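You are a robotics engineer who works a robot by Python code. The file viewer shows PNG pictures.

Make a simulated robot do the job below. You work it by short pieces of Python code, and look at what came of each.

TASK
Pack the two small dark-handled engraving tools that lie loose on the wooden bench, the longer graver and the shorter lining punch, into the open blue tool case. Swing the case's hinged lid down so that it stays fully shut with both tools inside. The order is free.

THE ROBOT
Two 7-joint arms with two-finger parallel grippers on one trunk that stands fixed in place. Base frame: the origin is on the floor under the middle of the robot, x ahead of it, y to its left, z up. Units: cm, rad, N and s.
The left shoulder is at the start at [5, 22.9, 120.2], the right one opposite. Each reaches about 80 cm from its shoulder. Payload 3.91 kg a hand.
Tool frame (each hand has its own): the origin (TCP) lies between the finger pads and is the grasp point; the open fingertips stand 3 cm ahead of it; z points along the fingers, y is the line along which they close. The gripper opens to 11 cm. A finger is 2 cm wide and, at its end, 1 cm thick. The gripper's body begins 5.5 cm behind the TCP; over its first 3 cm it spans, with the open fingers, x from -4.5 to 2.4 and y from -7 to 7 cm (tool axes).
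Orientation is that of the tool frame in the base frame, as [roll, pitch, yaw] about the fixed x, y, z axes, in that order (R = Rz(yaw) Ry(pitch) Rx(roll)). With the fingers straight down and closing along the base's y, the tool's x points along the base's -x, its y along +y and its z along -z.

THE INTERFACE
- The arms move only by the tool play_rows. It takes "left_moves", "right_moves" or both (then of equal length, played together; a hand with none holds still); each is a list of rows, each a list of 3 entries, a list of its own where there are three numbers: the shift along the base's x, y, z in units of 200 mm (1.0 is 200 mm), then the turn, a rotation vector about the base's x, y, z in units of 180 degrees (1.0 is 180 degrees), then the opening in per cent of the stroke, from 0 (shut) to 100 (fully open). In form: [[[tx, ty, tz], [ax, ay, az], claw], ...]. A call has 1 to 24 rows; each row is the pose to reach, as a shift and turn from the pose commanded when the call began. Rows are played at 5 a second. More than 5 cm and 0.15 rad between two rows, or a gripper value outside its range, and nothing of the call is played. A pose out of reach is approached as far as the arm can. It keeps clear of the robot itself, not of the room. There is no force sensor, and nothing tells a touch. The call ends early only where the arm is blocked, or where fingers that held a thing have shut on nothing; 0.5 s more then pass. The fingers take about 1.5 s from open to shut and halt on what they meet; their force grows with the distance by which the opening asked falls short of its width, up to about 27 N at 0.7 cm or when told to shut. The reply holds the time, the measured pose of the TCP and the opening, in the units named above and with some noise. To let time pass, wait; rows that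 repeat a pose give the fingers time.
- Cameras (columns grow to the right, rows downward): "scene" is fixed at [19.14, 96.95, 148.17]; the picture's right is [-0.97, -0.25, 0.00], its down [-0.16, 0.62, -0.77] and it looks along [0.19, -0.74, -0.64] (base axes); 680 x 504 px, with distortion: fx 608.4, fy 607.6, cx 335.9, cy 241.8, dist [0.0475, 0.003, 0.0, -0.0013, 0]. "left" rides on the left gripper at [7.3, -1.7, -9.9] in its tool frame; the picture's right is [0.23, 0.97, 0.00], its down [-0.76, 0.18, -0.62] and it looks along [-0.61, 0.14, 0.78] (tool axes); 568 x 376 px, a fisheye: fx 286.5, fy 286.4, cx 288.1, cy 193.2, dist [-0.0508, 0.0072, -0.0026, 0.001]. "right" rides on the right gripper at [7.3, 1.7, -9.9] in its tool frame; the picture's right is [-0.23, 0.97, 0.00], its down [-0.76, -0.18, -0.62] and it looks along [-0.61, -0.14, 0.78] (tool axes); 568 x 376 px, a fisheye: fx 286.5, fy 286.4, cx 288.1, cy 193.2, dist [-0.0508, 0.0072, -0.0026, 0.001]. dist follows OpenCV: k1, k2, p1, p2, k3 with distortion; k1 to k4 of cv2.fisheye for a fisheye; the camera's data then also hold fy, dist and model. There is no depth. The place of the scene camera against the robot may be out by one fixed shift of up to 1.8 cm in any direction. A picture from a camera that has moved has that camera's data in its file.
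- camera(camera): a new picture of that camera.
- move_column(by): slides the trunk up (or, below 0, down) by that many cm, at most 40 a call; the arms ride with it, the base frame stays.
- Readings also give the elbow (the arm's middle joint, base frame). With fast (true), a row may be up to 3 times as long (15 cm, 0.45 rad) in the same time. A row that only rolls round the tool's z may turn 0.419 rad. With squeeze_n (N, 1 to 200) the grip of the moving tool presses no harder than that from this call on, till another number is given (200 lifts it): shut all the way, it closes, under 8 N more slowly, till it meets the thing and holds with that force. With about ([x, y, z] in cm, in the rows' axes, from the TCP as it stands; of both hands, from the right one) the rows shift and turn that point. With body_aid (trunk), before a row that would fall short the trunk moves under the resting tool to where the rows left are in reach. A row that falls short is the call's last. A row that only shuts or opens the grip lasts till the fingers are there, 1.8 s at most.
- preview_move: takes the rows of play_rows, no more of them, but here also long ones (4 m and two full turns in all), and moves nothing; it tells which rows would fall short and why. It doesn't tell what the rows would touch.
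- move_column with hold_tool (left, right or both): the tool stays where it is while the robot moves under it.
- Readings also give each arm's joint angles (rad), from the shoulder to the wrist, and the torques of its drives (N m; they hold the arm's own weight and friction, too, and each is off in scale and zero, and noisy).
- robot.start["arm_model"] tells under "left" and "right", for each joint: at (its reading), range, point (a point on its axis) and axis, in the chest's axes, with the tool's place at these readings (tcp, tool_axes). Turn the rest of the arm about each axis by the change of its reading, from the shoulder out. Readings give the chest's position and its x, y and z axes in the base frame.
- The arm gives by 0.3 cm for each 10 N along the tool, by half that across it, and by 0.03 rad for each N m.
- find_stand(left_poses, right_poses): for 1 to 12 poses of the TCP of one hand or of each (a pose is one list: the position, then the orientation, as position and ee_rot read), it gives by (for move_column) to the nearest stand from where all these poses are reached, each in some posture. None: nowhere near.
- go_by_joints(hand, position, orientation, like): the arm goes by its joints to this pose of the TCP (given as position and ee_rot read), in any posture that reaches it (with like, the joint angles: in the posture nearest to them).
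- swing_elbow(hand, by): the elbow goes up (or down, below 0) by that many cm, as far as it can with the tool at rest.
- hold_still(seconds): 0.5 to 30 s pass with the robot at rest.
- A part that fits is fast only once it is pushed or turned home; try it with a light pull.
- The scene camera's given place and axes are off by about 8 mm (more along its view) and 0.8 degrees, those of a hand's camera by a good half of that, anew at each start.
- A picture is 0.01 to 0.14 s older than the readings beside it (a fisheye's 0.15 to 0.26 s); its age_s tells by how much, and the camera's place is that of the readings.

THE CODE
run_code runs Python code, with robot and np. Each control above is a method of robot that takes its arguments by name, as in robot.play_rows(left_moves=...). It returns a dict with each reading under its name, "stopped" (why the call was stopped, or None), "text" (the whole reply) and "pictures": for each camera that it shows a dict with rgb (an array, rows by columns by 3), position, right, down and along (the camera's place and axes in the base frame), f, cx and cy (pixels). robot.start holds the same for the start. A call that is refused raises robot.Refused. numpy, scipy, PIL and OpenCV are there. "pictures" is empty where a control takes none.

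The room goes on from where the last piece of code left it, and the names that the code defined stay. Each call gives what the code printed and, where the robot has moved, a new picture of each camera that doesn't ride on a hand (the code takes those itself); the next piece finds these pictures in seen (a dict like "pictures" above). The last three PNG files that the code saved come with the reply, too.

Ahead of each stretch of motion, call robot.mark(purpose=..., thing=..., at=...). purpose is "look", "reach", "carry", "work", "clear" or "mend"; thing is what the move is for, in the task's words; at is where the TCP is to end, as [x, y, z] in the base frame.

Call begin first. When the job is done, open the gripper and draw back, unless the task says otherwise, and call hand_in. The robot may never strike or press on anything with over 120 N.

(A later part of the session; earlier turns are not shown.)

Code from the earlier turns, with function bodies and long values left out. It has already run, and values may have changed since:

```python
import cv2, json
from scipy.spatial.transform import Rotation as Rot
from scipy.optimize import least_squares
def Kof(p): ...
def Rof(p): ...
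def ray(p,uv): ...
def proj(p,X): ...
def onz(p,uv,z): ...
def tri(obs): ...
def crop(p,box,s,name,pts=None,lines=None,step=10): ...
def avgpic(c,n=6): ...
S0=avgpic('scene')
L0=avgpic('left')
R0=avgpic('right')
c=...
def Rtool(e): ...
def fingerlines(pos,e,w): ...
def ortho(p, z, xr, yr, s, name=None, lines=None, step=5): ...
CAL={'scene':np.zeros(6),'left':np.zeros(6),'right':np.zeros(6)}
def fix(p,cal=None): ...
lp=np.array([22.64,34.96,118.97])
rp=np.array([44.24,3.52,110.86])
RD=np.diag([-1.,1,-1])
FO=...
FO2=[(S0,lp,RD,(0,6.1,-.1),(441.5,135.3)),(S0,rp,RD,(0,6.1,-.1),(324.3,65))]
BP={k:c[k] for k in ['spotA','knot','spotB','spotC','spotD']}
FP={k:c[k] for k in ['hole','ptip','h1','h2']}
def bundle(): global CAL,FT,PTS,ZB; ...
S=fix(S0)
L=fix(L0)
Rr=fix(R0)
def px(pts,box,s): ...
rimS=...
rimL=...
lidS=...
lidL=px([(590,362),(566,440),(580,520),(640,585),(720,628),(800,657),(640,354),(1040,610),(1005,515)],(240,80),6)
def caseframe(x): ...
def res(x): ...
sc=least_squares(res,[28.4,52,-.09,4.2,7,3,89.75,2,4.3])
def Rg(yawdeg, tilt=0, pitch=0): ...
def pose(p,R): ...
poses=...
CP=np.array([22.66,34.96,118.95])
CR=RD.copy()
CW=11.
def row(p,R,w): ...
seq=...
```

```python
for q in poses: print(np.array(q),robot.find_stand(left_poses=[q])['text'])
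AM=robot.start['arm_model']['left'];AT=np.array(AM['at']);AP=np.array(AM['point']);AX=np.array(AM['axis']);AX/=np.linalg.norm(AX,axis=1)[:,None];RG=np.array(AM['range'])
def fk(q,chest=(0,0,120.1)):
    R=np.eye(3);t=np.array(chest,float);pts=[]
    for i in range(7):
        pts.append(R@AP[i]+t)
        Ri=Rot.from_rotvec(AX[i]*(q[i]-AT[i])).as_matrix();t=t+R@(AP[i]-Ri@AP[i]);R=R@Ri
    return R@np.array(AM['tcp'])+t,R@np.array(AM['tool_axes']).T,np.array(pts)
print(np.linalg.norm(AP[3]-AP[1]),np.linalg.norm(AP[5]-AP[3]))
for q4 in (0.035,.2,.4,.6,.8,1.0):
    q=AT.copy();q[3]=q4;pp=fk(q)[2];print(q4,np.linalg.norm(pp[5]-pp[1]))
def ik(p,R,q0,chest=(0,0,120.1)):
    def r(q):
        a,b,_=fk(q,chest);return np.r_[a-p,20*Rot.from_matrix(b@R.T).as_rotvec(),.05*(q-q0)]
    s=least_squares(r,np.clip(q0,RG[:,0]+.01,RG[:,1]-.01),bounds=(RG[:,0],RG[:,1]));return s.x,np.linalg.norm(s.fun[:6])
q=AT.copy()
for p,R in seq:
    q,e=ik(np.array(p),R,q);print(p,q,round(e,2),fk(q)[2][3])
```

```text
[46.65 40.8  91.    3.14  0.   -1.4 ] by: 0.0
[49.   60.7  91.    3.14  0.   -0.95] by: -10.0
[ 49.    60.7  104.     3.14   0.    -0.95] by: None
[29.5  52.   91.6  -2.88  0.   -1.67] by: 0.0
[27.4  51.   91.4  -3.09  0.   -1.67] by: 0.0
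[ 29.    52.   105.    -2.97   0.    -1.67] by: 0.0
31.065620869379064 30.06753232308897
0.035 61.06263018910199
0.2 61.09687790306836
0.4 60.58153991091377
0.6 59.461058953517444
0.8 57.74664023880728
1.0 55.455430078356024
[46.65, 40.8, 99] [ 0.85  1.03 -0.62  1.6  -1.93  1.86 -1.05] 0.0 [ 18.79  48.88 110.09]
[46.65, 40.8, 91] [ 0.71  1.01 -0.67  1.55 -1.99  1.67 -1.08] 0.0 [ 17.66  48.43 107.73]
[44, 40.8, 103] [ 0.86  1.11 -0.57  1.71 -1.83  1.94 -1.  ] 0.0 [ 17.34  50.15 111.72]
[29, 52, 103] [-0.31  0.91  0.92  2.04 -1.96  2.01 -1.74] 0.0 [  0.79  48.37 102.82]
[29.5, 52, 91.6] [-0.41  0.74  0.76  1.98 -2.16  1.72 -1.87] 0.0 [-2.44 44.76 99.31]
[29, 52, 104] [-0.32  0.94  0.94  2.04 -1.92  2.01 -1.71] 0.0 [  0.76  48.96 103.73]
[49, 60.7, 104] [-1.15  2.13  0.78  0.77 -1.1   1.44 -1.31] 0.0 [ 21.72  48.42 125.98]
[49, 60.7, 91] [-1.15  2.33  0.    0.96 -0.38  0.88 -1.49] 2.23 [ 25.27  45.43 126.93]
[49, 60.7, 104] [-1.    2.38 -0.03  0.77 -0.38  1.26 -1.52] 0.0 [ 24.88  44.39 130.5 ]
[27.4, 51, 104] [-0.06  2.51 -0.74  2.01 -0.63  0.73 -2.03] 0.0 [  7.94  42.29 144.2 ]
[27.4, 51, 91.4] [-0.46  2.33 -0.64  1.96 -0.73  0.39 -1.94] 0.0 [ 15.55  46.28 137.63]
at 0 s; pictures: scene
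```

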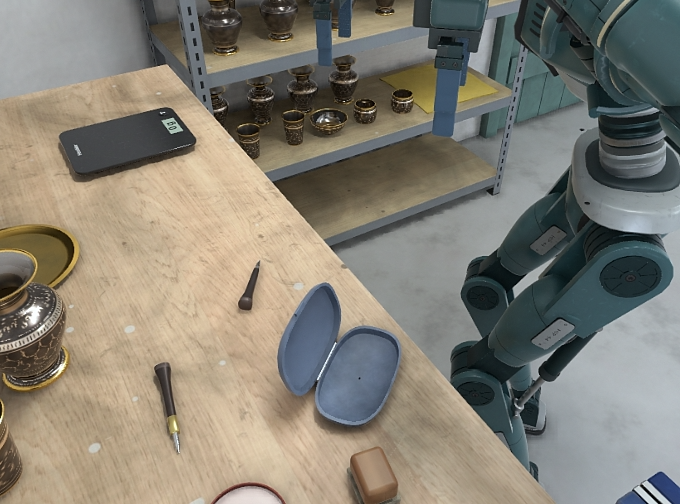

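```python
def pv(seq): 
    t=robot.preview_move(left_moves=[row(s[0],s[1],4) for s in seq])['text'];print(t)
def punchseq(): return [([46.65,40.8,99],Rg(99.7)),([46.65,40.8,91],Rg(99.7)),([43,43,102],Rg(97,-5)),([31,50,103],Rg(86,-12)),([28,52,98],Rg(84.5,-12)),([29.5,52,91.6],Rg(84.5,-12)),([29,52,103],Rg(84.5,-12))]
def gravseq(t): return [([41,56,103],Rg(112,-8)),([48,60,97],Rg(125.5,t)),([49,60.7,91],Rg(125.5,t)),([44,57,102],Rg(118,-8)),([31,52,103],Rg(88,-5)),([27,51,98],Rg(84.5,-5)),([27.4,51,91.4],Rg(84.5,-5)),([27.4,51,103],Rg(84.5,-5))]
for t in (0,-4,-8):
    print(t);pv(punchseq()+gravseq(t));pv(gravseq(t)+punchseq())
```

```text
0
left hand would fall short: row 10 (row 10: joint 1 at its end (1 is at the shoulder); short by 4.1 cm and 0.0 rad; another posture of the arm reaches the last pose; with body_aid the robot looks for a place from which the rows are in reach)
every row is in reach
-4
left hand would fall short: row 10 (row 10: joint 1 at its end (1 is at the shoulder); short by 2.4 cm and 0.0 rad; another posture of the arm reaches the last pose; with body_aid the robot looks for a place from which the rows are in reach)
every row is in reach
-8
left hand would fall short: row 10 (row 10: joint 1 at its end (1 is at the shoulder); short by 0.7 cm and 0.0 rad; another posture of the arm reaches the last pose; with body_aid the robot looks for a place from which the rows are in reach)
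every row is in reach
at 0 s; pictures: scene
```

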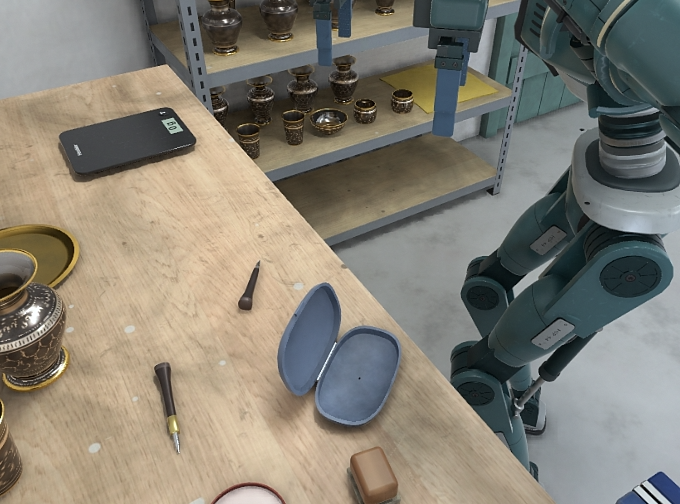

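```python
from scipy.interpolate import PchipInterpolator, CubicSpline
def plan(wps,v=3.5,wv=.135,n=None,ramp=.25):
    # wps: (pos,R,opening); smooth path from the commanded pose
    W=[(CP,CR,CW)]+list(wps)
    Y=np.array([np.r_[p,Rot.from_matrix(R@CR.T).as_rotvec(),w] for p,R,w in W])
    d=np.diff(Y,axis=0);seg=np.maximum(np.maximum(np.linalg.norm(d[:,:3],axis=1)/v,np.linalg.norm(d[:,3:6],axis=1)/wv),.05)
    s=np.r_[0,np.cumsum(seg)];f=PchipInterpolator(s,Y)
    n=n or max(2,int(np.ceil(s[-1]/(1-ramp))))
    t=np.linspace(0,1,1001);vel=np.minimum(1,np.minimum(t,1-t)/ramp);cum=np.cumsum(vel);cum/=cum[-1]
    Z=f(np.interp(np.arange(1,n+1)/n,t,cum)*s[-1])
    return [(z[:3],Rot.from_rotvec(z[3:6]).as_matrix()@CR,z[6]) for z in Z]
def play(path,**kw):
    global CP,CR,CW,last
    last=robot.play_rows(left_moves=[row(*q) for q in path],**kw)
    CP,CR,CW=np.array(path[-1][0],float),path[-1][1],path[-1][2]
    print('rows',len(path),'stopped',last['stopped'],'t',last['clock']);print('cmd',CP,'meas',last['left_position'],'rot err',np.degrees(Rot.from_matrix(Rtool(last['left_ee_rot'])@CR.T).as_rotvec()),'w',last['left_grip_width'])
    print('q',last['left_joint angles'],'tau',last['left_joint torques'],'elbow',last['left_elbow'],'chest',last['chest position'])
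    return last
def pic(cam,n=5):
    p=avgpic(cam,n);p['cam']=cam;return p
gh=np.array([51.67,56.98,88.8]);gt=np.array([44.89,66.45,88.23]);gd=(gt-gh)/np.linalg.norm(gt-gh)
G=gh+gd*5.0;print(G)
tgt=np.array([G[0]-.3,G[1]-.3,97.5])
path=plan([([44,56.5,106],Rg(105,-2),5),(tgt,Rg(125.5,-2),4)])
print(len(path),robot.preview_move(left_moves=[row(*q) for q in path])['text'])
robot.mark(purpose='reach',thing='graver',at=[float(G[0]),float(G[1]),91.1])
play(path)
L1=pic('left');S1=pic('scene');T1=(np.array(last['left_position']),Rtool(last['left_ee_rot']),last['left_grip_width'])
crop(L1,(0,0,568,376),2,'a.png',pts=proj(fix(L1),[gh,gt]+[PTS[k] for k in PTS]),step=20)
```

```text
[48.76 61.04 88.56]
23 every row is in reach
rows 23 stopped None t 5.0
cmd [48.46 60.74 97.5 ] meas [48.47, 60.72, 97.49] rot err [-0.24  0.14 -0.33] w 4.11
q [-1.124, 2.199, 0.351, 0.852, -0.766, 1.152, -1.379] tau [11.96, 5.83, 3.35, -3.49, -0.15, -0.24, 0.08] elbow [22.76, 47.42, 126.36] chest [-0.05, 0.07, 120.08]
at 5 s; pictures: scene, a.png
```

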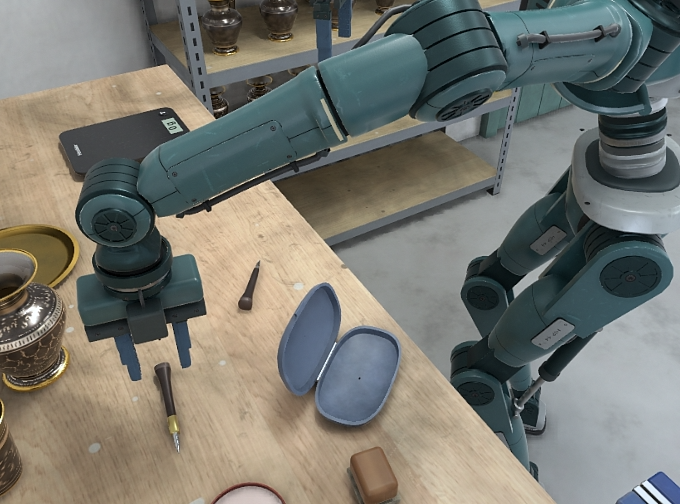

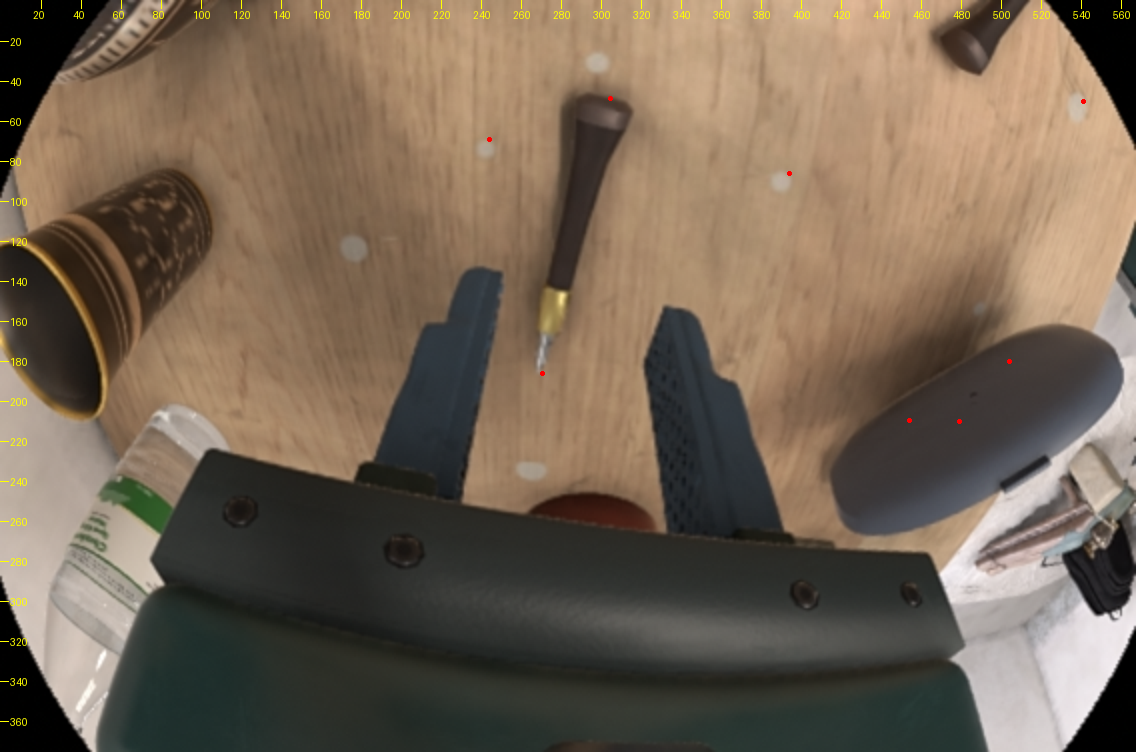

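```python
def blob(p,uv,r=9):
    x,y=int(round(uv[0])),int(round(uv[1]));a=p['rgb'][y-r:y+r+1,x-r:x+r+1].astype(float)
    m=cv2.GaussianBlur(a[...,2]/(a[...,0]+1),(0,0),.6);lo=np.median(np.r_[m[0],m[-1],m[:,0],m[:,-1]]);w=np.clip((m-lo)/(m[r-2:r+3,r-2:r+3].max()-lo)-.4,0,.3)
    Y,X=np.mgrid[-r:r+1,-r:r+1];return (x+(w*X).sum()/w.sum(),y+(w*Y).sum()/w.sum())
BP['spotA'].append((L1,blob(L1,(538,53))))
BP['spotB'].append((L1,blob(L1,(390,90.5))))
BP['spotD'].append((L1,blob(L1,(242.5,74))))
BP['spotE']=[(L1,blob(L1,(176.5,124),11)),(S0,blob(S0,(94,447.5)))]
BP['spotF']=[(L1,blob(L1,(298.5,31))),(L0,(354,229.2))]
BP['spotG']=[(L1,blob(L1,(265.5,235),10)),(L0,blob(L0,(437.5,197.5),5))]
for k in BP: print(k,[np.round(u,1) for _,u in BP[k]])
s=bundle()
FL=fingerlines(T1[0],Rot.from_matrix(T1[1]).as_euler('xyz'),T1[2])
crop(S1,(100,310,220,410),8,'a.png',lines=[proj(fix(S1),l) for l in FL])
crop(L1,(200,20,380,220),5,'b.png',lines=[proj(fix(L1),l) for l in FL],pts=proj(fix(L1),[PTS[k] for k in PTS]))
crop(L1,(400,140,568,280),6,'c.png')
```

```text
spotA [array([298. , 285.7]), array([284.3, 163.3]), array([519. ,  26.3]), array([538. ,  53.3])]
knot [array([343.6, 266. ]), array([256.8, 130. ])]
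spotB [array([221.8, 362.5]), array([356.7, 200.6]), array([390. ,  90.4])]
spotC [array([129.3, 328.8]), array([323.5, 246.3]), array([553.5, 131. ])]
spotD [array([134.6, 398.4]), array([374.3, 233.2]), array([242.5,  74.1])]
spotE [array([176.5, 123.7]), array([ 94. , 447.5])]
spotF [array([298.3,  30.9]), array([354. , 229.2])]
spotG [array([265.2, 234.9]), array([437.8, 197.3])]
zb 87.65438393736632 +- 0.1607064060254753 tip [2.94 0.97] rms 0.5595904219064961 max 1.886881810238938
scene [ 0.44  0.44 -0.1 ] [-0.17 -0.61 -0.07]
left [-0.12 -0.36 -0.1 ] [ 0.3   0.17 -0.06]
right [0.16 0.08 0.18] [ 0.11  0.54 -0.3 ]
hole [28.26 52.18 88.  ]
ptip [47.58 35.   87.93]
h1 [32.12 48.77 89.61]
h2 [32.66 54.88 89.59]
at 5 s; pictures: a.png, b.png, c.png
```

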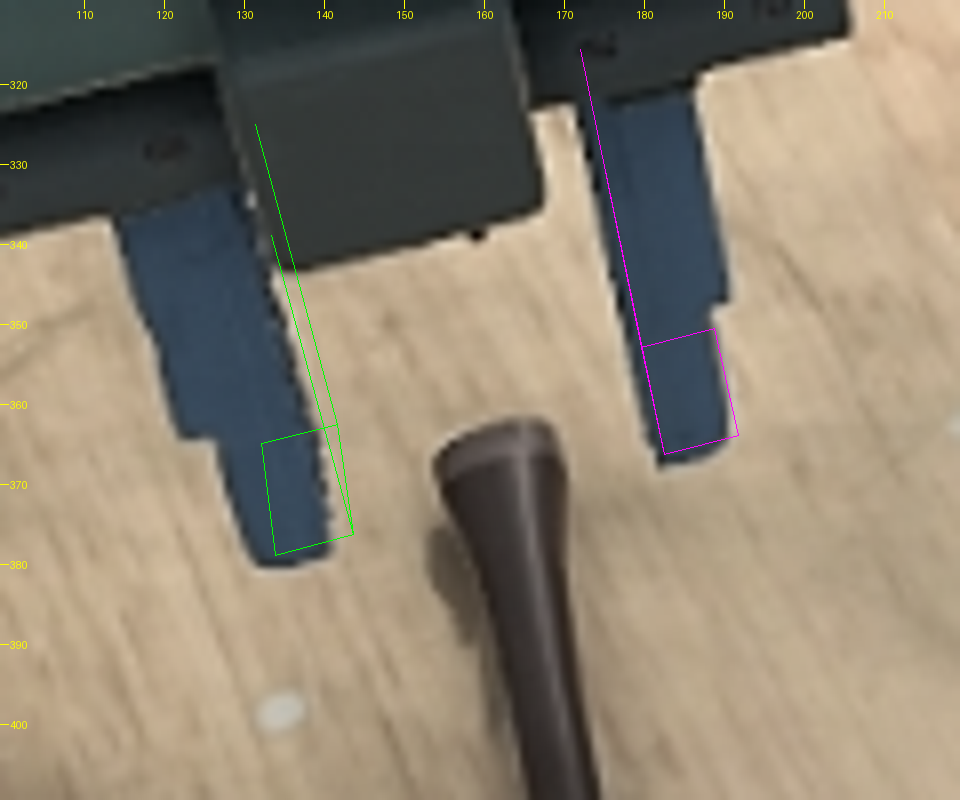

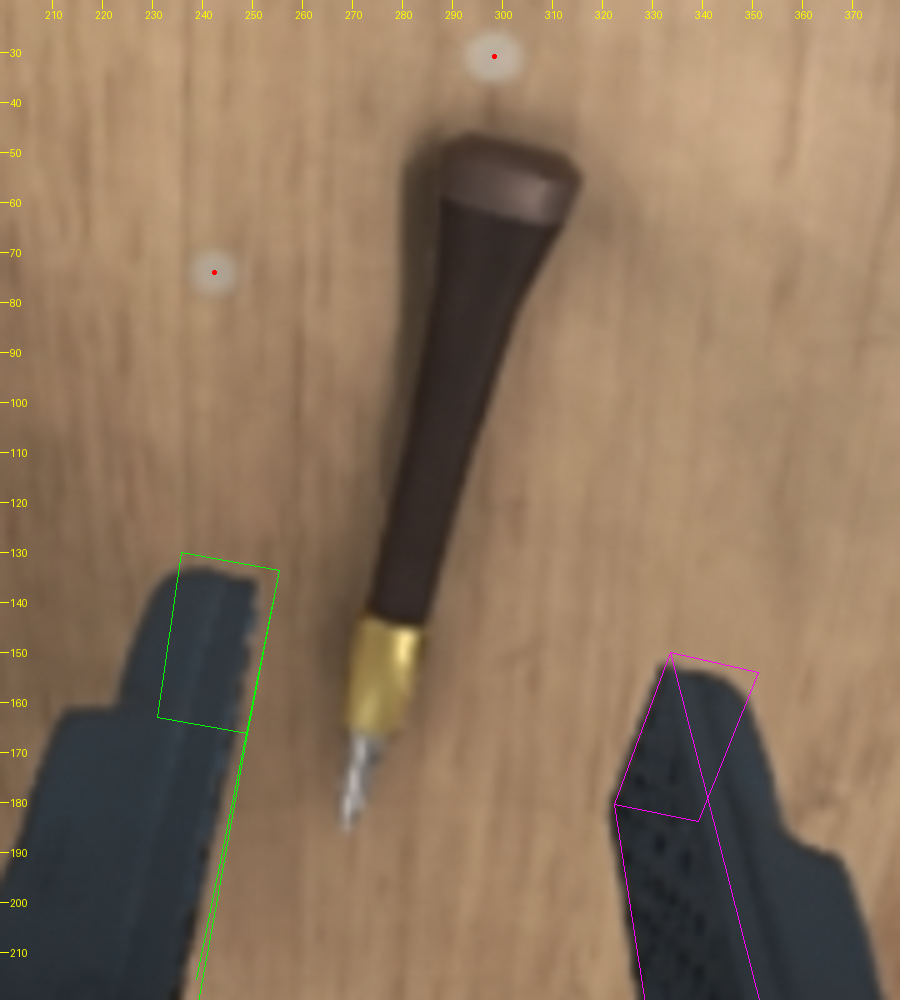

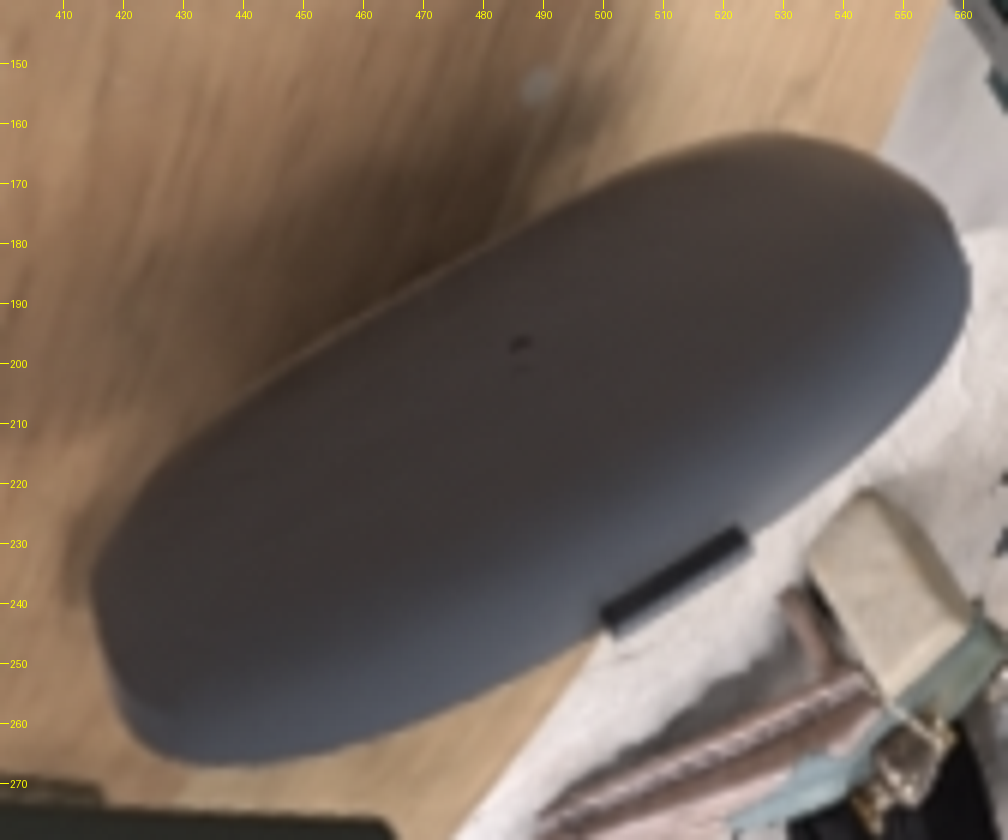

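```python
MP=(L0['position']-lp)@RD;MR=RD.T@Rof(L0)
def toolof(p):
    R=Rof(p)@np.linalg.inv(MR);U,_,Vt=np.linalg.svd(R);R=U@Vt;return p['position']-R@MP,R
t1,R1=toolof(L1);print(t1,T1[0],(L1['position']-T1[0])@T1[1],MP)
t1=T1[0]
FO+=[(S1,t1,R1,-1,-1,4.25,(141,378.7)),(S1,t1,R1,-1,1,4.25,(181.5,367.8)),(L1,t1,R1,1,-1,4.25,(251.3,135.3)),(L1,t1,R1,1,1,4.25,(331.8,152)),(L1,t1,R1,-1,1,4.25,(321.5,182))]
FP['gtip']=[(S0,(178.5,452.8)),(L1,(268.8,186))]
FP['gf1']=[(S0,(171.3,417)),(L1,(278.5,144.5))]
FP['gf2']=[(S0,(174.5,433.5)),(L1,(273.5,165.5))]
FP['ghead']=[(S0,(162,367.5)),(L0,(361,228.5)),(L1,(301.5,53.5))]
s=bundle()
print(onz(fix(L1),[(287.3,51),(316,56),(302,47.5)],ZB+1),onz(fix(L1),[(281,101),(296,104),(273.5,139),(285.3,141)],ZB+.7))
```

```text
[48.52 60.89 97.42] [48.47 60.72 97.49] [  7.2   -1.75 -10.01] [  7.33  -1.63 -10.07]
zb 87.76991761699266 +- 0.14865980657220548 tip [2.96 0.98] rms 0.6465678195008008 max 3.4261208155579084
scene [0.68 0.27 0.15] [-0.24 -0.77  0.03]
left [ 0.03 -0.4  -0.2 ] [ 0.19 -0.03 -0.02]
right [0.14 0.07 0.18] [ 0.12  0.58 -0.24]
hole [28.27 52.13 88.16]
ptip [47.58 34.96 88.03]
h1 [32.11 48.74 89.76]
h2 [32.65 54.83 89.74]
gtip [44.84 66.55 87.99]
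gf1 [47.41 63.01 88.54]
gf2 [46.2  64.69 88.3 ]
ghead [51.56 57.18 88.8 ]
[[52.29 57.77 88.77]
 [50.83 56.59 88.77]
 [51.86 56.9  88.77]] [[49.85 60.56 88.47]
 [48.99 59.92 88.47]
 [47.98 63.01 88.47]
 [47.28 62.46 88.47]]
at 5 s; pictures: none, as the robot has not moved
```

```python
G=np.array([48.70,61.15,90.98])
path=plan([(G,Rg(125.7,-1),3.0)],v=1.8)
print(robot.preview_move(left_moves=[row(*q) for q in path])['text'])
robot.mark(purpose='reach',thing='graver',at=G.tolist())
play(path)
L2=pic('left');S2=pic('scene');T2=(np.array(last['left_position']),Rtool(last['left_ee_rot']),last['left_grip_width'])
crop(L2,(0,0,568,376),2,'a.png',pts=proj(fix(L2),[PTS[k] for k in PTS]),step=20)
crop(S2,(110,340,230,470),7,'b.png')
```

```text
left hand would fall short: row 3, 4, 5 (row 3: joint 1 at its end (1 is at the shoulder); short by 1.8 cm and 0.0 rad; another posture of the arm reaches the last pose; with body_aid the robot looks for a place from which the rows are in reach)
rows 5 stopped None t 6.2
cmd [48.7  61.15 90.98] meas [48.5, 60.97, 95.13] rot err [ 0.27 -0.67 -0.07] w 3.36
q [-1.161, 2.347, 0.003, 0.822, -0.332, 1.038, -1.538] tau [11.59, 4.53, 1.82, -4.99, -0.14, -0.07, 0.05] elbow [25.59, 45.03, 127.03] chest [-0.05, 0.06, 120.04]
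at 6 s; pictures: scene, a.png, b.png
```

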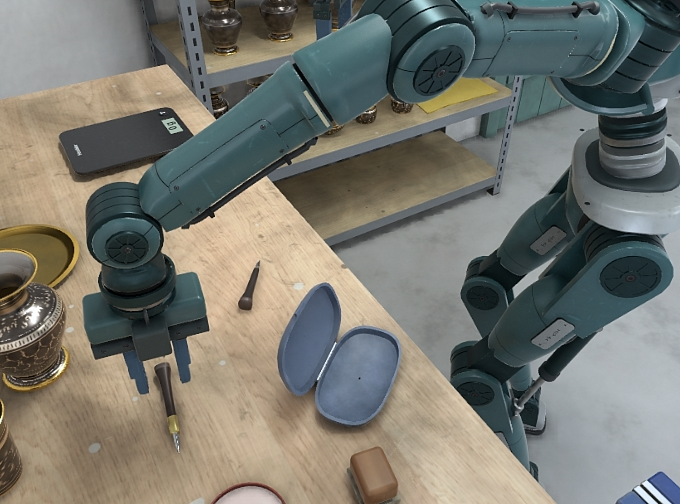

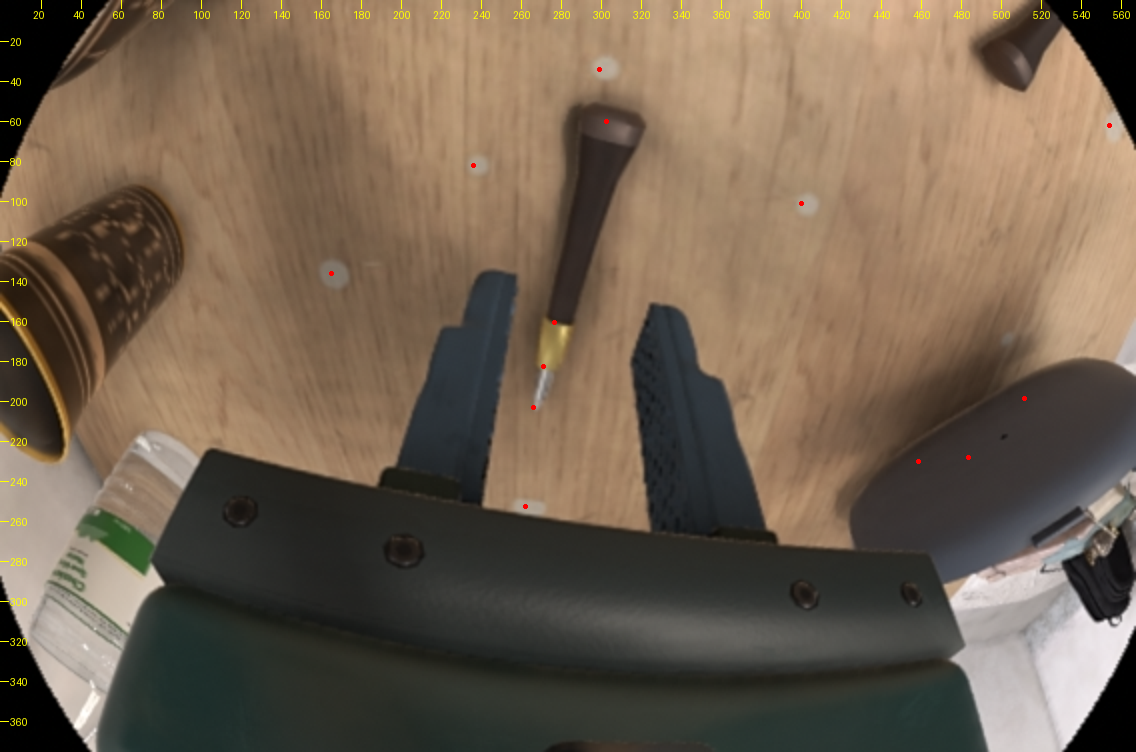

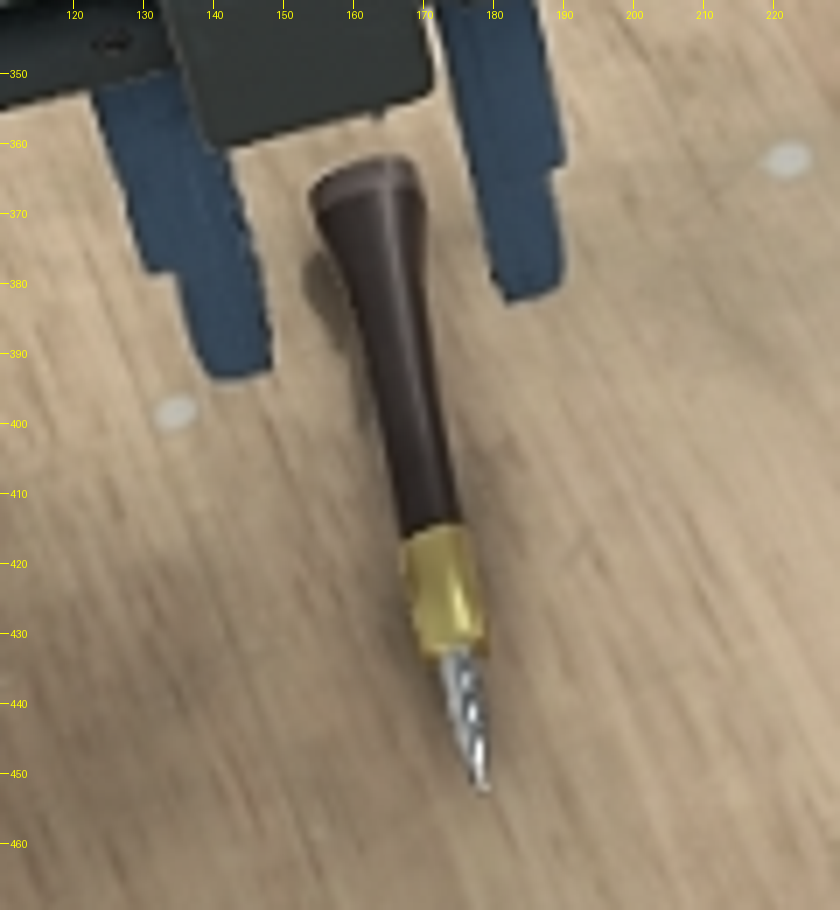

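```python
print(last['text'])
CP=T2[0].copy();CR=T2[1].copy();CW=3.36
print(Rot.from_matrix(CR@RD.T).as_euler('ZXY',degrees=True))
print(fk(np.array(last['left_joint angles']),last['chest position'])[0])
dz=np.array([0,0,4.15])
pv([(G+dz,Rg(125.7,-2))])
pv([(G+dz,Rg(125.7,-3))])
pv([(np.array(p)+dz,R) for p,R in gravseq(0)[3:]+punchseq()])
```

```text
clock: 6.2
left_position: [48.5, 60.97, 95.13]
left_ee_rot: [-3.112, -0.003, -0.949]
left_grip_width: 3.36
left_joint angles: [-1.161, 2.347, 0.003, 0.822, -0.332, 1.038, -1.538]
left_joint torques: [11.59, 4.53, 1.82, -4.99, -0.14, -0.07, 0.05]
left_elbow: [25.59, 45.03, 127.03]
left hand out of reach, approached as far as the arm can: row 3 (row 3: joint 1 at its end (1 is at the shoulder); short by 1.8 cm and 0.0 rad)
right_position: [44.25, 3.48, 110.87]
right_ee_rot: [3.141, 0.0, -3.141]
right_grip_width: 10.98
right_joint angles: [1.702, 0.124, -1.424, 1.449, -1.459, 1.747, -1.798]
right_joint torques: [13.64, 0.15, 5.72, -1.09, 0.04, -0.04, 0.0]
right_elbow: [35.8, -24.65, 124.6]
left joints allow a turn about the tool's z of: [1.571, -4.538]
trunk travel left (down, up): [-42.2, 8.1]
chest position: [-0.05, 0.06, 120.04]
chest axes: [[1.0, 0.0, -0.0001], [0.0, 1.0, 0.0001], [0.0001, -0.0001, 1.0]]
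[125.63  -1.7    0.17]
[48.49 60.96 95.09]
every row is in reach
every row is in reach
every row is in reach
at 6 s; pictures: scene
```

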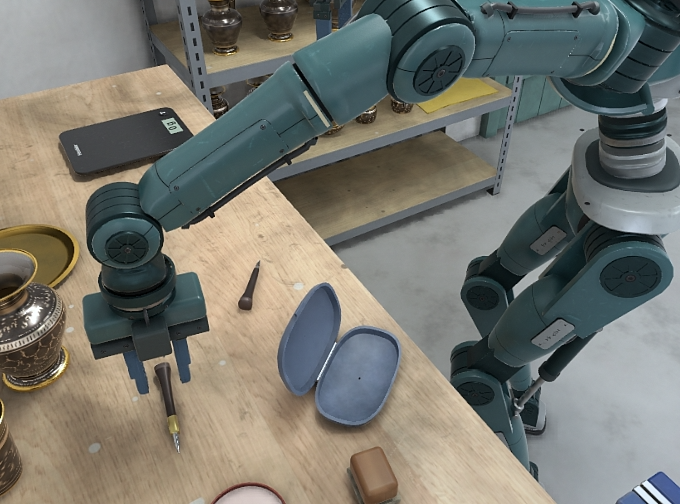

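```python
robot.mark(purpose='reach',thing='graver',at=[48.5,61.0,91.0])
last=robot.move_column(by=-4.1);print(last['text'])
L3=pic('left');S3=pic('scene');T3=(np.array(last['left_position']),Rtool(last['left_ee_rot']),last['left_grip_width'])
crop(L3,(0,0,568,376),2,'a.png',pts=proj(fix(L3),[PTS[k] for k in PTS]),step=20)
crop(S3,(110,340,230,470),7,'b.png')
```

```text
clock: 7.3
left_position: [48.58, 60.79, 91.17]
left_ee_rot: [-3.114, -0.003, -0.949]
left_grip_width: 3.36
left_joint angles: [-1.159, 2.347, 0.0, 0.824, -0.33, 1.038, -1.538]
left_joint torques: [11.9, 4.85, 1.86, -5.11, -0.06, -0.23, 0.07]
left_elbow: [26.09, 44.82, 122.84]
right_position: [44.22, 3.66, 106.93]
right_ee_rot: [3.141, 0.0, -3.141]
right_grip_width: 10.98
right_joint angles: [1.702, 0.124, -1.424, 1.449, -1.459, 1.747, -1.798]
right_joint torques: [13.16, 0.48, 5.09, -0.41, -0.09, -0.08, 0.01]
right_elbow: [35.78, -24.63, 120.43]
trunk travel left (down, up): [-38.1, 12.2]
chest position: [-0.01, -0.02, 116.21]
chest axes: [[1.0, 0.0, 0.0001], [0.0, 1.0, 0.0], [-0.0001, 0.0, 1.0]]
at 7 s; pictures: scene, a.png, b.png
```

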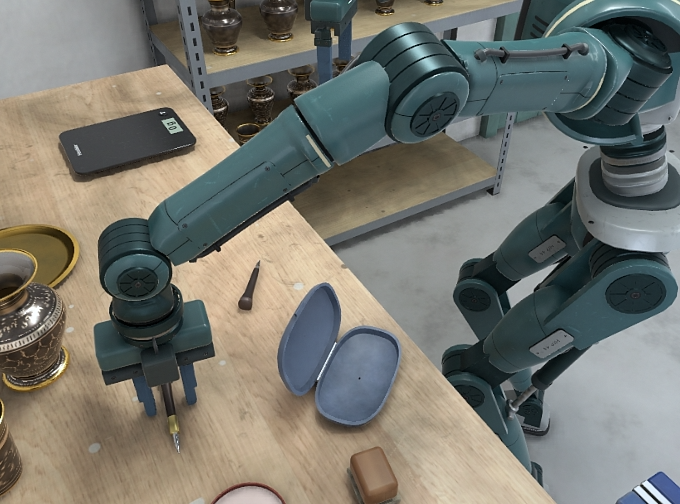

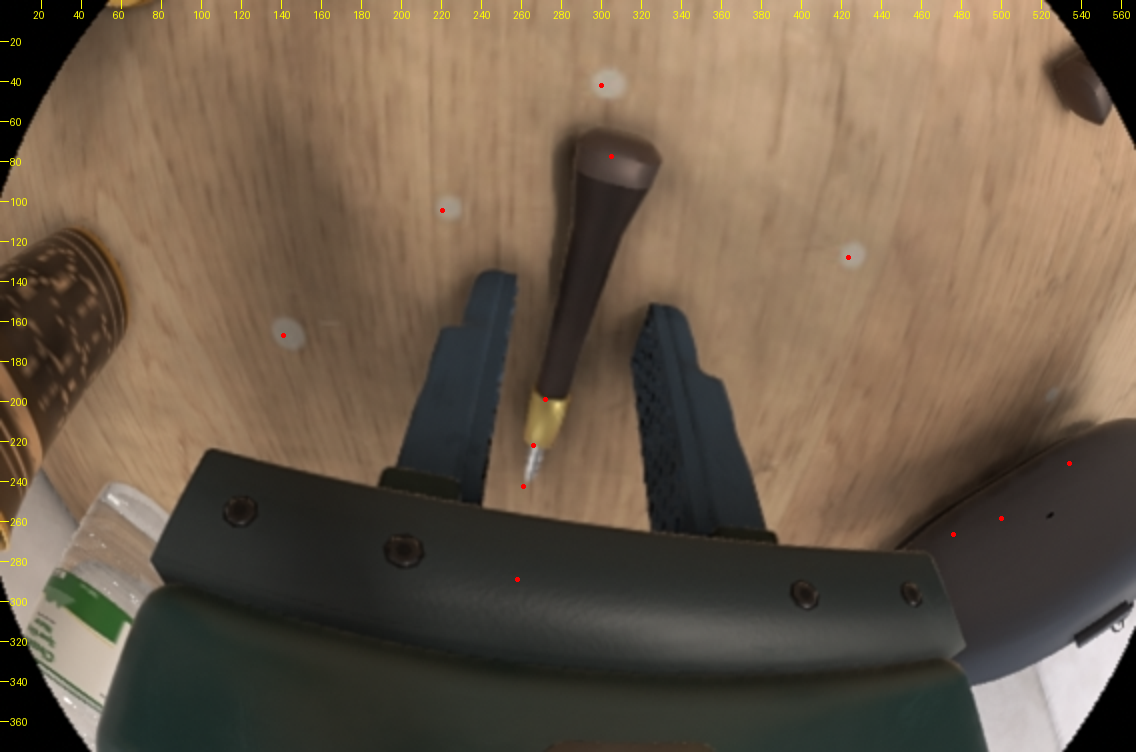

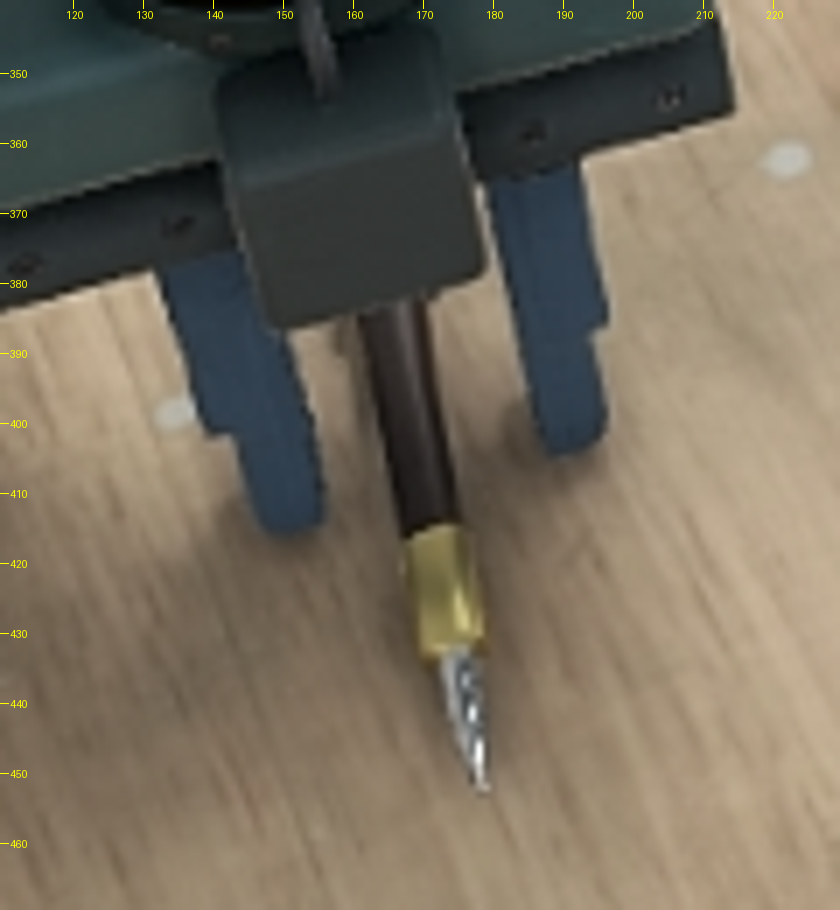

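```python
for k,a,b in [('spotB',(403,102),(425.5,127)),('spotD',(238.5,82),(223.5,103)),('spotE',(167,136.5),(143.5,166.5)),('spotF',(302,33.5),(304,41.5))]:
    BP[k]+= [(L2,blob(L2,a,11)),(L3,blob(L3,b,12))]
FP['gtip']+=[(L3,(262.5,243.5))]
FO+=[(S2,T2[0],T2[1],-1,-1,3.5,(148.7,392.3)),(S2,T2[0],T2[1],-1,1,3.5,(181.5,383.3)),(S3,T3[0],T3[1],-1,-1,3.5,(156,414.5)),(S3,T3[0],T3[1],-1,1,3.5,(187.5,404.8))]
NOISY=[L0,R0,L1,L2,L3]
def fix(p,cal=None,off=None):
    d=(cal or CAL)[p['cam']];R=Rof(p);U,_,Vt=np.linalg.svd(R);R=U@Vt
    q=dict(p);q['position']=p['position']+R@d[:3]+(p.get('off',0) if off is None else off);R2=R@Rot.from_rotvec(d[3:]).as_matrix()
    q['right'],q['down'],q['along']=R2.T;return q
def bundle():
    global CAL,ZB,PTS,FT
    kb=list(BP);kf=list(FP);nn=len(NOISY)
    x0=np.r_[CAL['scene'],CAL['left'],CAL['right'],ZB,3,1,np.concatenate([tri([(fix(p),u) for p,u in BP[k]])[0][:2] for k in kb]),np.concatenate([tri([(fix(p),u) for p,u in FP[k]])[0] for k in kf]),np.zeros(3*nn)]
    def un(x):
        cal={'scene':x[:6],'left':x[6:12],'right':x[12:18]};pts={}
        for i,k in enumerate(kb): pts[k]=np.r_[x[21+2*i:23+2*i],x[18]]
        o=21+2*len(kb)
        for i,k in enumerate(kf): pts[k]=x[o+3*i:o+3*i+3]
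        return cal,pts
    def res(x):
        cal,pts=un(x);O=x[-3*nn:].reshape(-1,3);cache={id(p):fix(p,cal,O[i]) for i,p in enumerate(NOISY)}
        def F(p):
            if id(p) not in cache: cache[id(p)]=fix(p,cal)
            return cache[id(p)]
        r=[O.ravel()/.1,x[:3]/np.array([.9,.9,1.1]),x[3:6]/.009,x[6:9]/.3,x[9:12]/.005,x[12:15]/.3,x[15:18]/.005,[(x[19]-3)/.1,(x[20]-1)/.05]]
        for p,t,R,sx,sy,w,uv in FO:
            if p['cam']=='left': t,R=toolof(p);t=t+R@(MP-[7.3,-1.7,-9.9]);q=fix(p,cal,0)
            else: q=F(p)
            r.append((proj(q,t+R@np.array([sx*x[20],sy*w/2,x[19]]))-uv)/1.3)
        for p,t,R,l,uv in FO2: r.append((proj(F(p),t+R@(np.array(l)+[0,0,x[19]]))-uv)/1.3)
        for D in (BP,FP):
            for k in D:
                for p,uv in D[k]: r.append((proj(F(p),pts[k])-uv)/(.5 if D is BP else .9))
        return np.concatenate(r)
    s=least_squares(res,x0,loss='soft_l1',f_scale=2,x_scale='jac');CAL,PTS=un(s.x);ZB=s.x[18];FT=s.x[19]
    for p,o in zip(NOISY,s.x[-3*nn:].reshape(-1,3)): p['off']=o
    C=np.linalg.inv(s.jac.T@s.jac)
    print('zb',ZB,'+-',C[18,18]**.5,'tip',s.x[19:21],'rms',np.sqrt(np.mean(s.fun**2)),'max',abs(s.fun).max(),'off',s.x[-3*nn:])
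    for k in CAL: print(k,CAL[k][:3],np.degrees(CAL[k][3:]))
    for k in kf: print(k,PTS[k])
    return s
s=bundle()
t,R=toolof(L3);print(t+R@(MP-[7.3,-1.7,-9.9])+L3['off'])
print('fingertip',*tri([(fix(L3),(315,180)),(fix(S3),(187.5,404.8))]))
```

```text
zb 87.8551988336415 +- 0.1196593122264245 tip [2.98 0.98] rms 0.4545523531423966 max 2.088366539545183 off [-0.02 -0.04 -0.03  0.02  0.01 -0.01 -0.03 -0.14  0.06  0.06  0.03 -0.08
  0.04  0.01  0.1 ]
scene [0.58 0.38 0.35] [-0.14 -0.71  0.05]
left [-0.01 -0.33 -0.19] [ 0.2   0.01 -0.07]
right [0.12 0.06 0.15] [ 0.16  0.6  -0.2 ]
hole [28.3  52.08 88.18]
ptip [47.54 34.94 88.1 ]
h1 [32.14 48.69 89.78]
h2 [32.67 54.77 89.77]
gtip [44.79 66.51 88.16]
gf1 [47.36 62.94 88.63]
gf2 [46.15 64.62 88.39]
ghead [51.51 57.11 88.87]
[48.55 60.83 91.2 ]
fingertip [46.57 60.68 88.07] [0.0, 0.0]
at 7 s; pictures: none, as the robot has not moved
```

```python
CP=np.array([48.55,60.85,91.17]);CR=T3[1].copy()
robot.mark(purpose='reach',thing='graver',at=CP.tolist())
play([(CP,CR,0)],squeeze_n=16)
L4=pic('left');S4=pic('scene');T4=(np.array(last['left_position']),Rtool(last['left_ee_rot']),last['left_grip_width'])
crop(L4,(200,40,400,270),4,'a.png')
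crop(S4,(110,340,230,470),7,'b.png')
S=fix(S0);L=fix(L0);Rr=fix(R0)
sc=least_squares(res,[28.4,52,-.09,4.2,7,3,89.75,2,4.3]);print(sc.x,np.degrees(sc.x[[2,7]]),sc.fun.std())
```

```text
rows 1 stopped None t 8.8
cmd [48.55 60.85 91.17] meas [48.52, 60.78, 90.93] rot err [0. 0. 0.] w 0.97
q [-1.161, 2.347, 0.002, 0.824, -0.33, 1.038, -1.538] tau [12.09, 5.0, 1.6, -4.74, -0.08, -0.16, 0.08] elbow [26.09, 44.82, 122.84] chest [-0.0, -0.02, 116.21]
[28.29 52.1  -0.09  4.29  7.32  2.75 89.48  1.95  4.24] [ -5.38 111.71] 0.0669369162107187
at 9 s; pictures: scene, a.png, b.png
```

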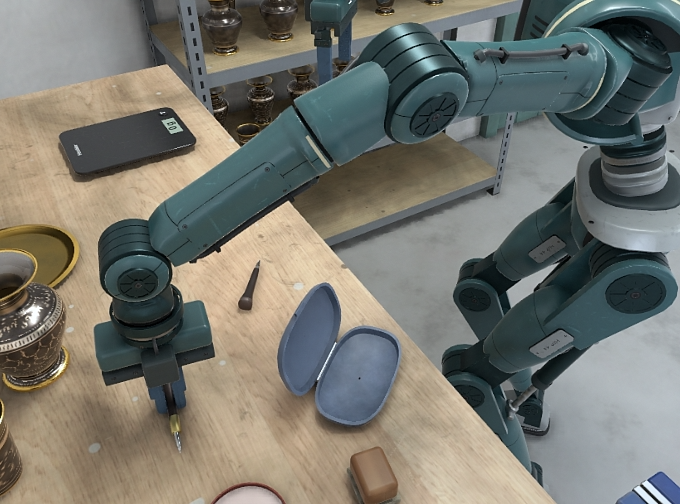

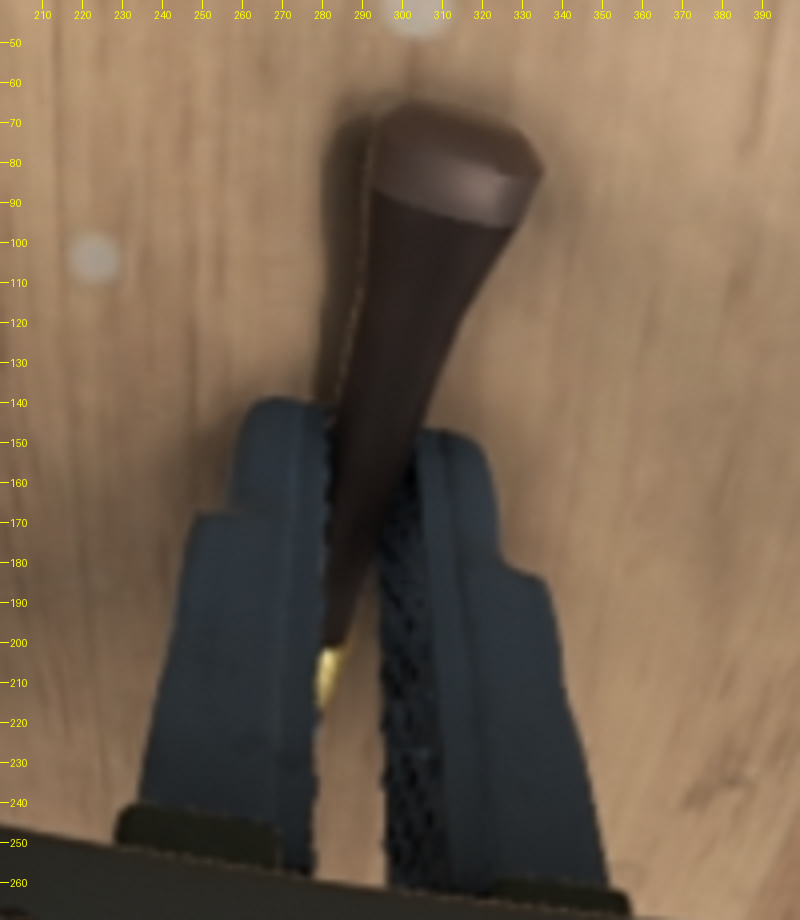

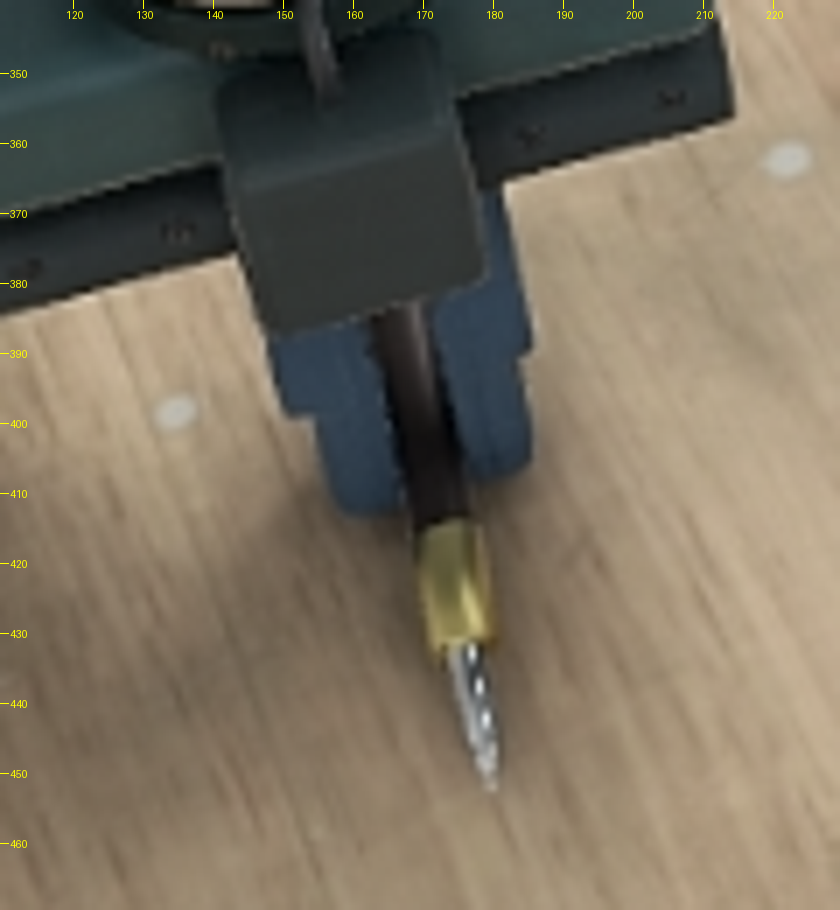

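```python
CP=np.array([48.54,60.85,91.08])
CC,U,V=caseframe(sc.x);YAW=90+np.degrees(sc.x[2])
def tcp_for_tip(u,v,z,R): return np.r_[(CC+U*u+V*v)[:2],z]-R@[0,0,3]
def safeplay(path,**kw):
    t=robot.preview_move(left_moves=[row(*q) for q in path])['text'];print(len(path),t)
    if 'every row is in reach' not in t: raise RuntimeError('not in reach')
    return play(path,**kw)
Rp=Rg(YAW,-3)
PL=tcp_for_tip(-1.25,-.6,88.55,Rp);HV=tcp_for_tip(-1.35,-.6,92.5,Rp);print(PL)
path=plan([([47.6,60.2,96],Rg(125,-3),0),([43.5,58,103],Rg(115,-4),0),([32,53,103.5],Rg(90,-4),0),([27.2,51.7,99.5],Rp,0),(HV,Rp,0)],v=3.0)
for q in path: print(q[0])
robot.mark(purpose='carry',thing='graver',at=PL.tolist())
safeplay(path)
L5=pic('left');S5=pic('scene');T5=(np.array(last['left_position']),Rtool(last['left_ee_rot']),last['left_grip_width'])
def rimpts(x,d=0,z=None):
    C,u,v=caseframe(x);a=np.linspace(0,2*np.pi,80);e=2/x[5]
    X=C+np.outer(np.sign(np.cos(a))*abs(np.cos(a))**e*(x[3]-d),u)+np.outer(np.sign(np.sin(a))*abs(np.sin(a))**e*(x[4]-d),v)
    if z: X[:,2]=z
    return X
crop(L5,(160,0,480,280),4,'a.png',lines=[proj(fix(L5),rimpts(sc.x))],pts=proj(fix(L5),[PTS[k] for k in ('hole','h1','h2')]))
crop(S5,(260,260,440,440),5,'b.png')
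```

```text
[26.83 51.64 91.55]
[48.51 60.82 91.43]
[48.39 60.72 92.46]
[48.08 60.51 94.12]
[47.5  60.14 96.32]
[46.43 59.52 99.3 ]
[ 44.93  58.72 101.98]
[ 43.18  57.84 103.04]
[ 40.89  56.73 103.23]
[ 38.12  55.45 103.37]
[ 35.22  54.2  103.46]
[ 32.53  53.18 103.5 ]
[ 29.98  52.4  102.77]
[ 27.71  51.81 100.59]
[27.01 51.68 98.63]
[26.79 51.65 96.97]
[26.73 51.65 95.87]
[26.73 51.65 95.5 ]
17 every row is in reach
rows 17 stopped None t 12.6
cmd [26.73 51.65 95.5 ] meas [26.73, 51.57, 95.45] rot err [0.01 0.16 0.1 ] w 0.97
q [0.115, 2.272, -0.817, 2.032, -1.014, 0.731, -1.789] tau [3.82, 11.34, 4.31, -2.56, -0.17, -0.21, 0.15] elbow [3.98, 47.44, 135.18] chest [-0.0, -0.01, 116.25]
at 13 s; pictures: scene, a.png, b.png
```

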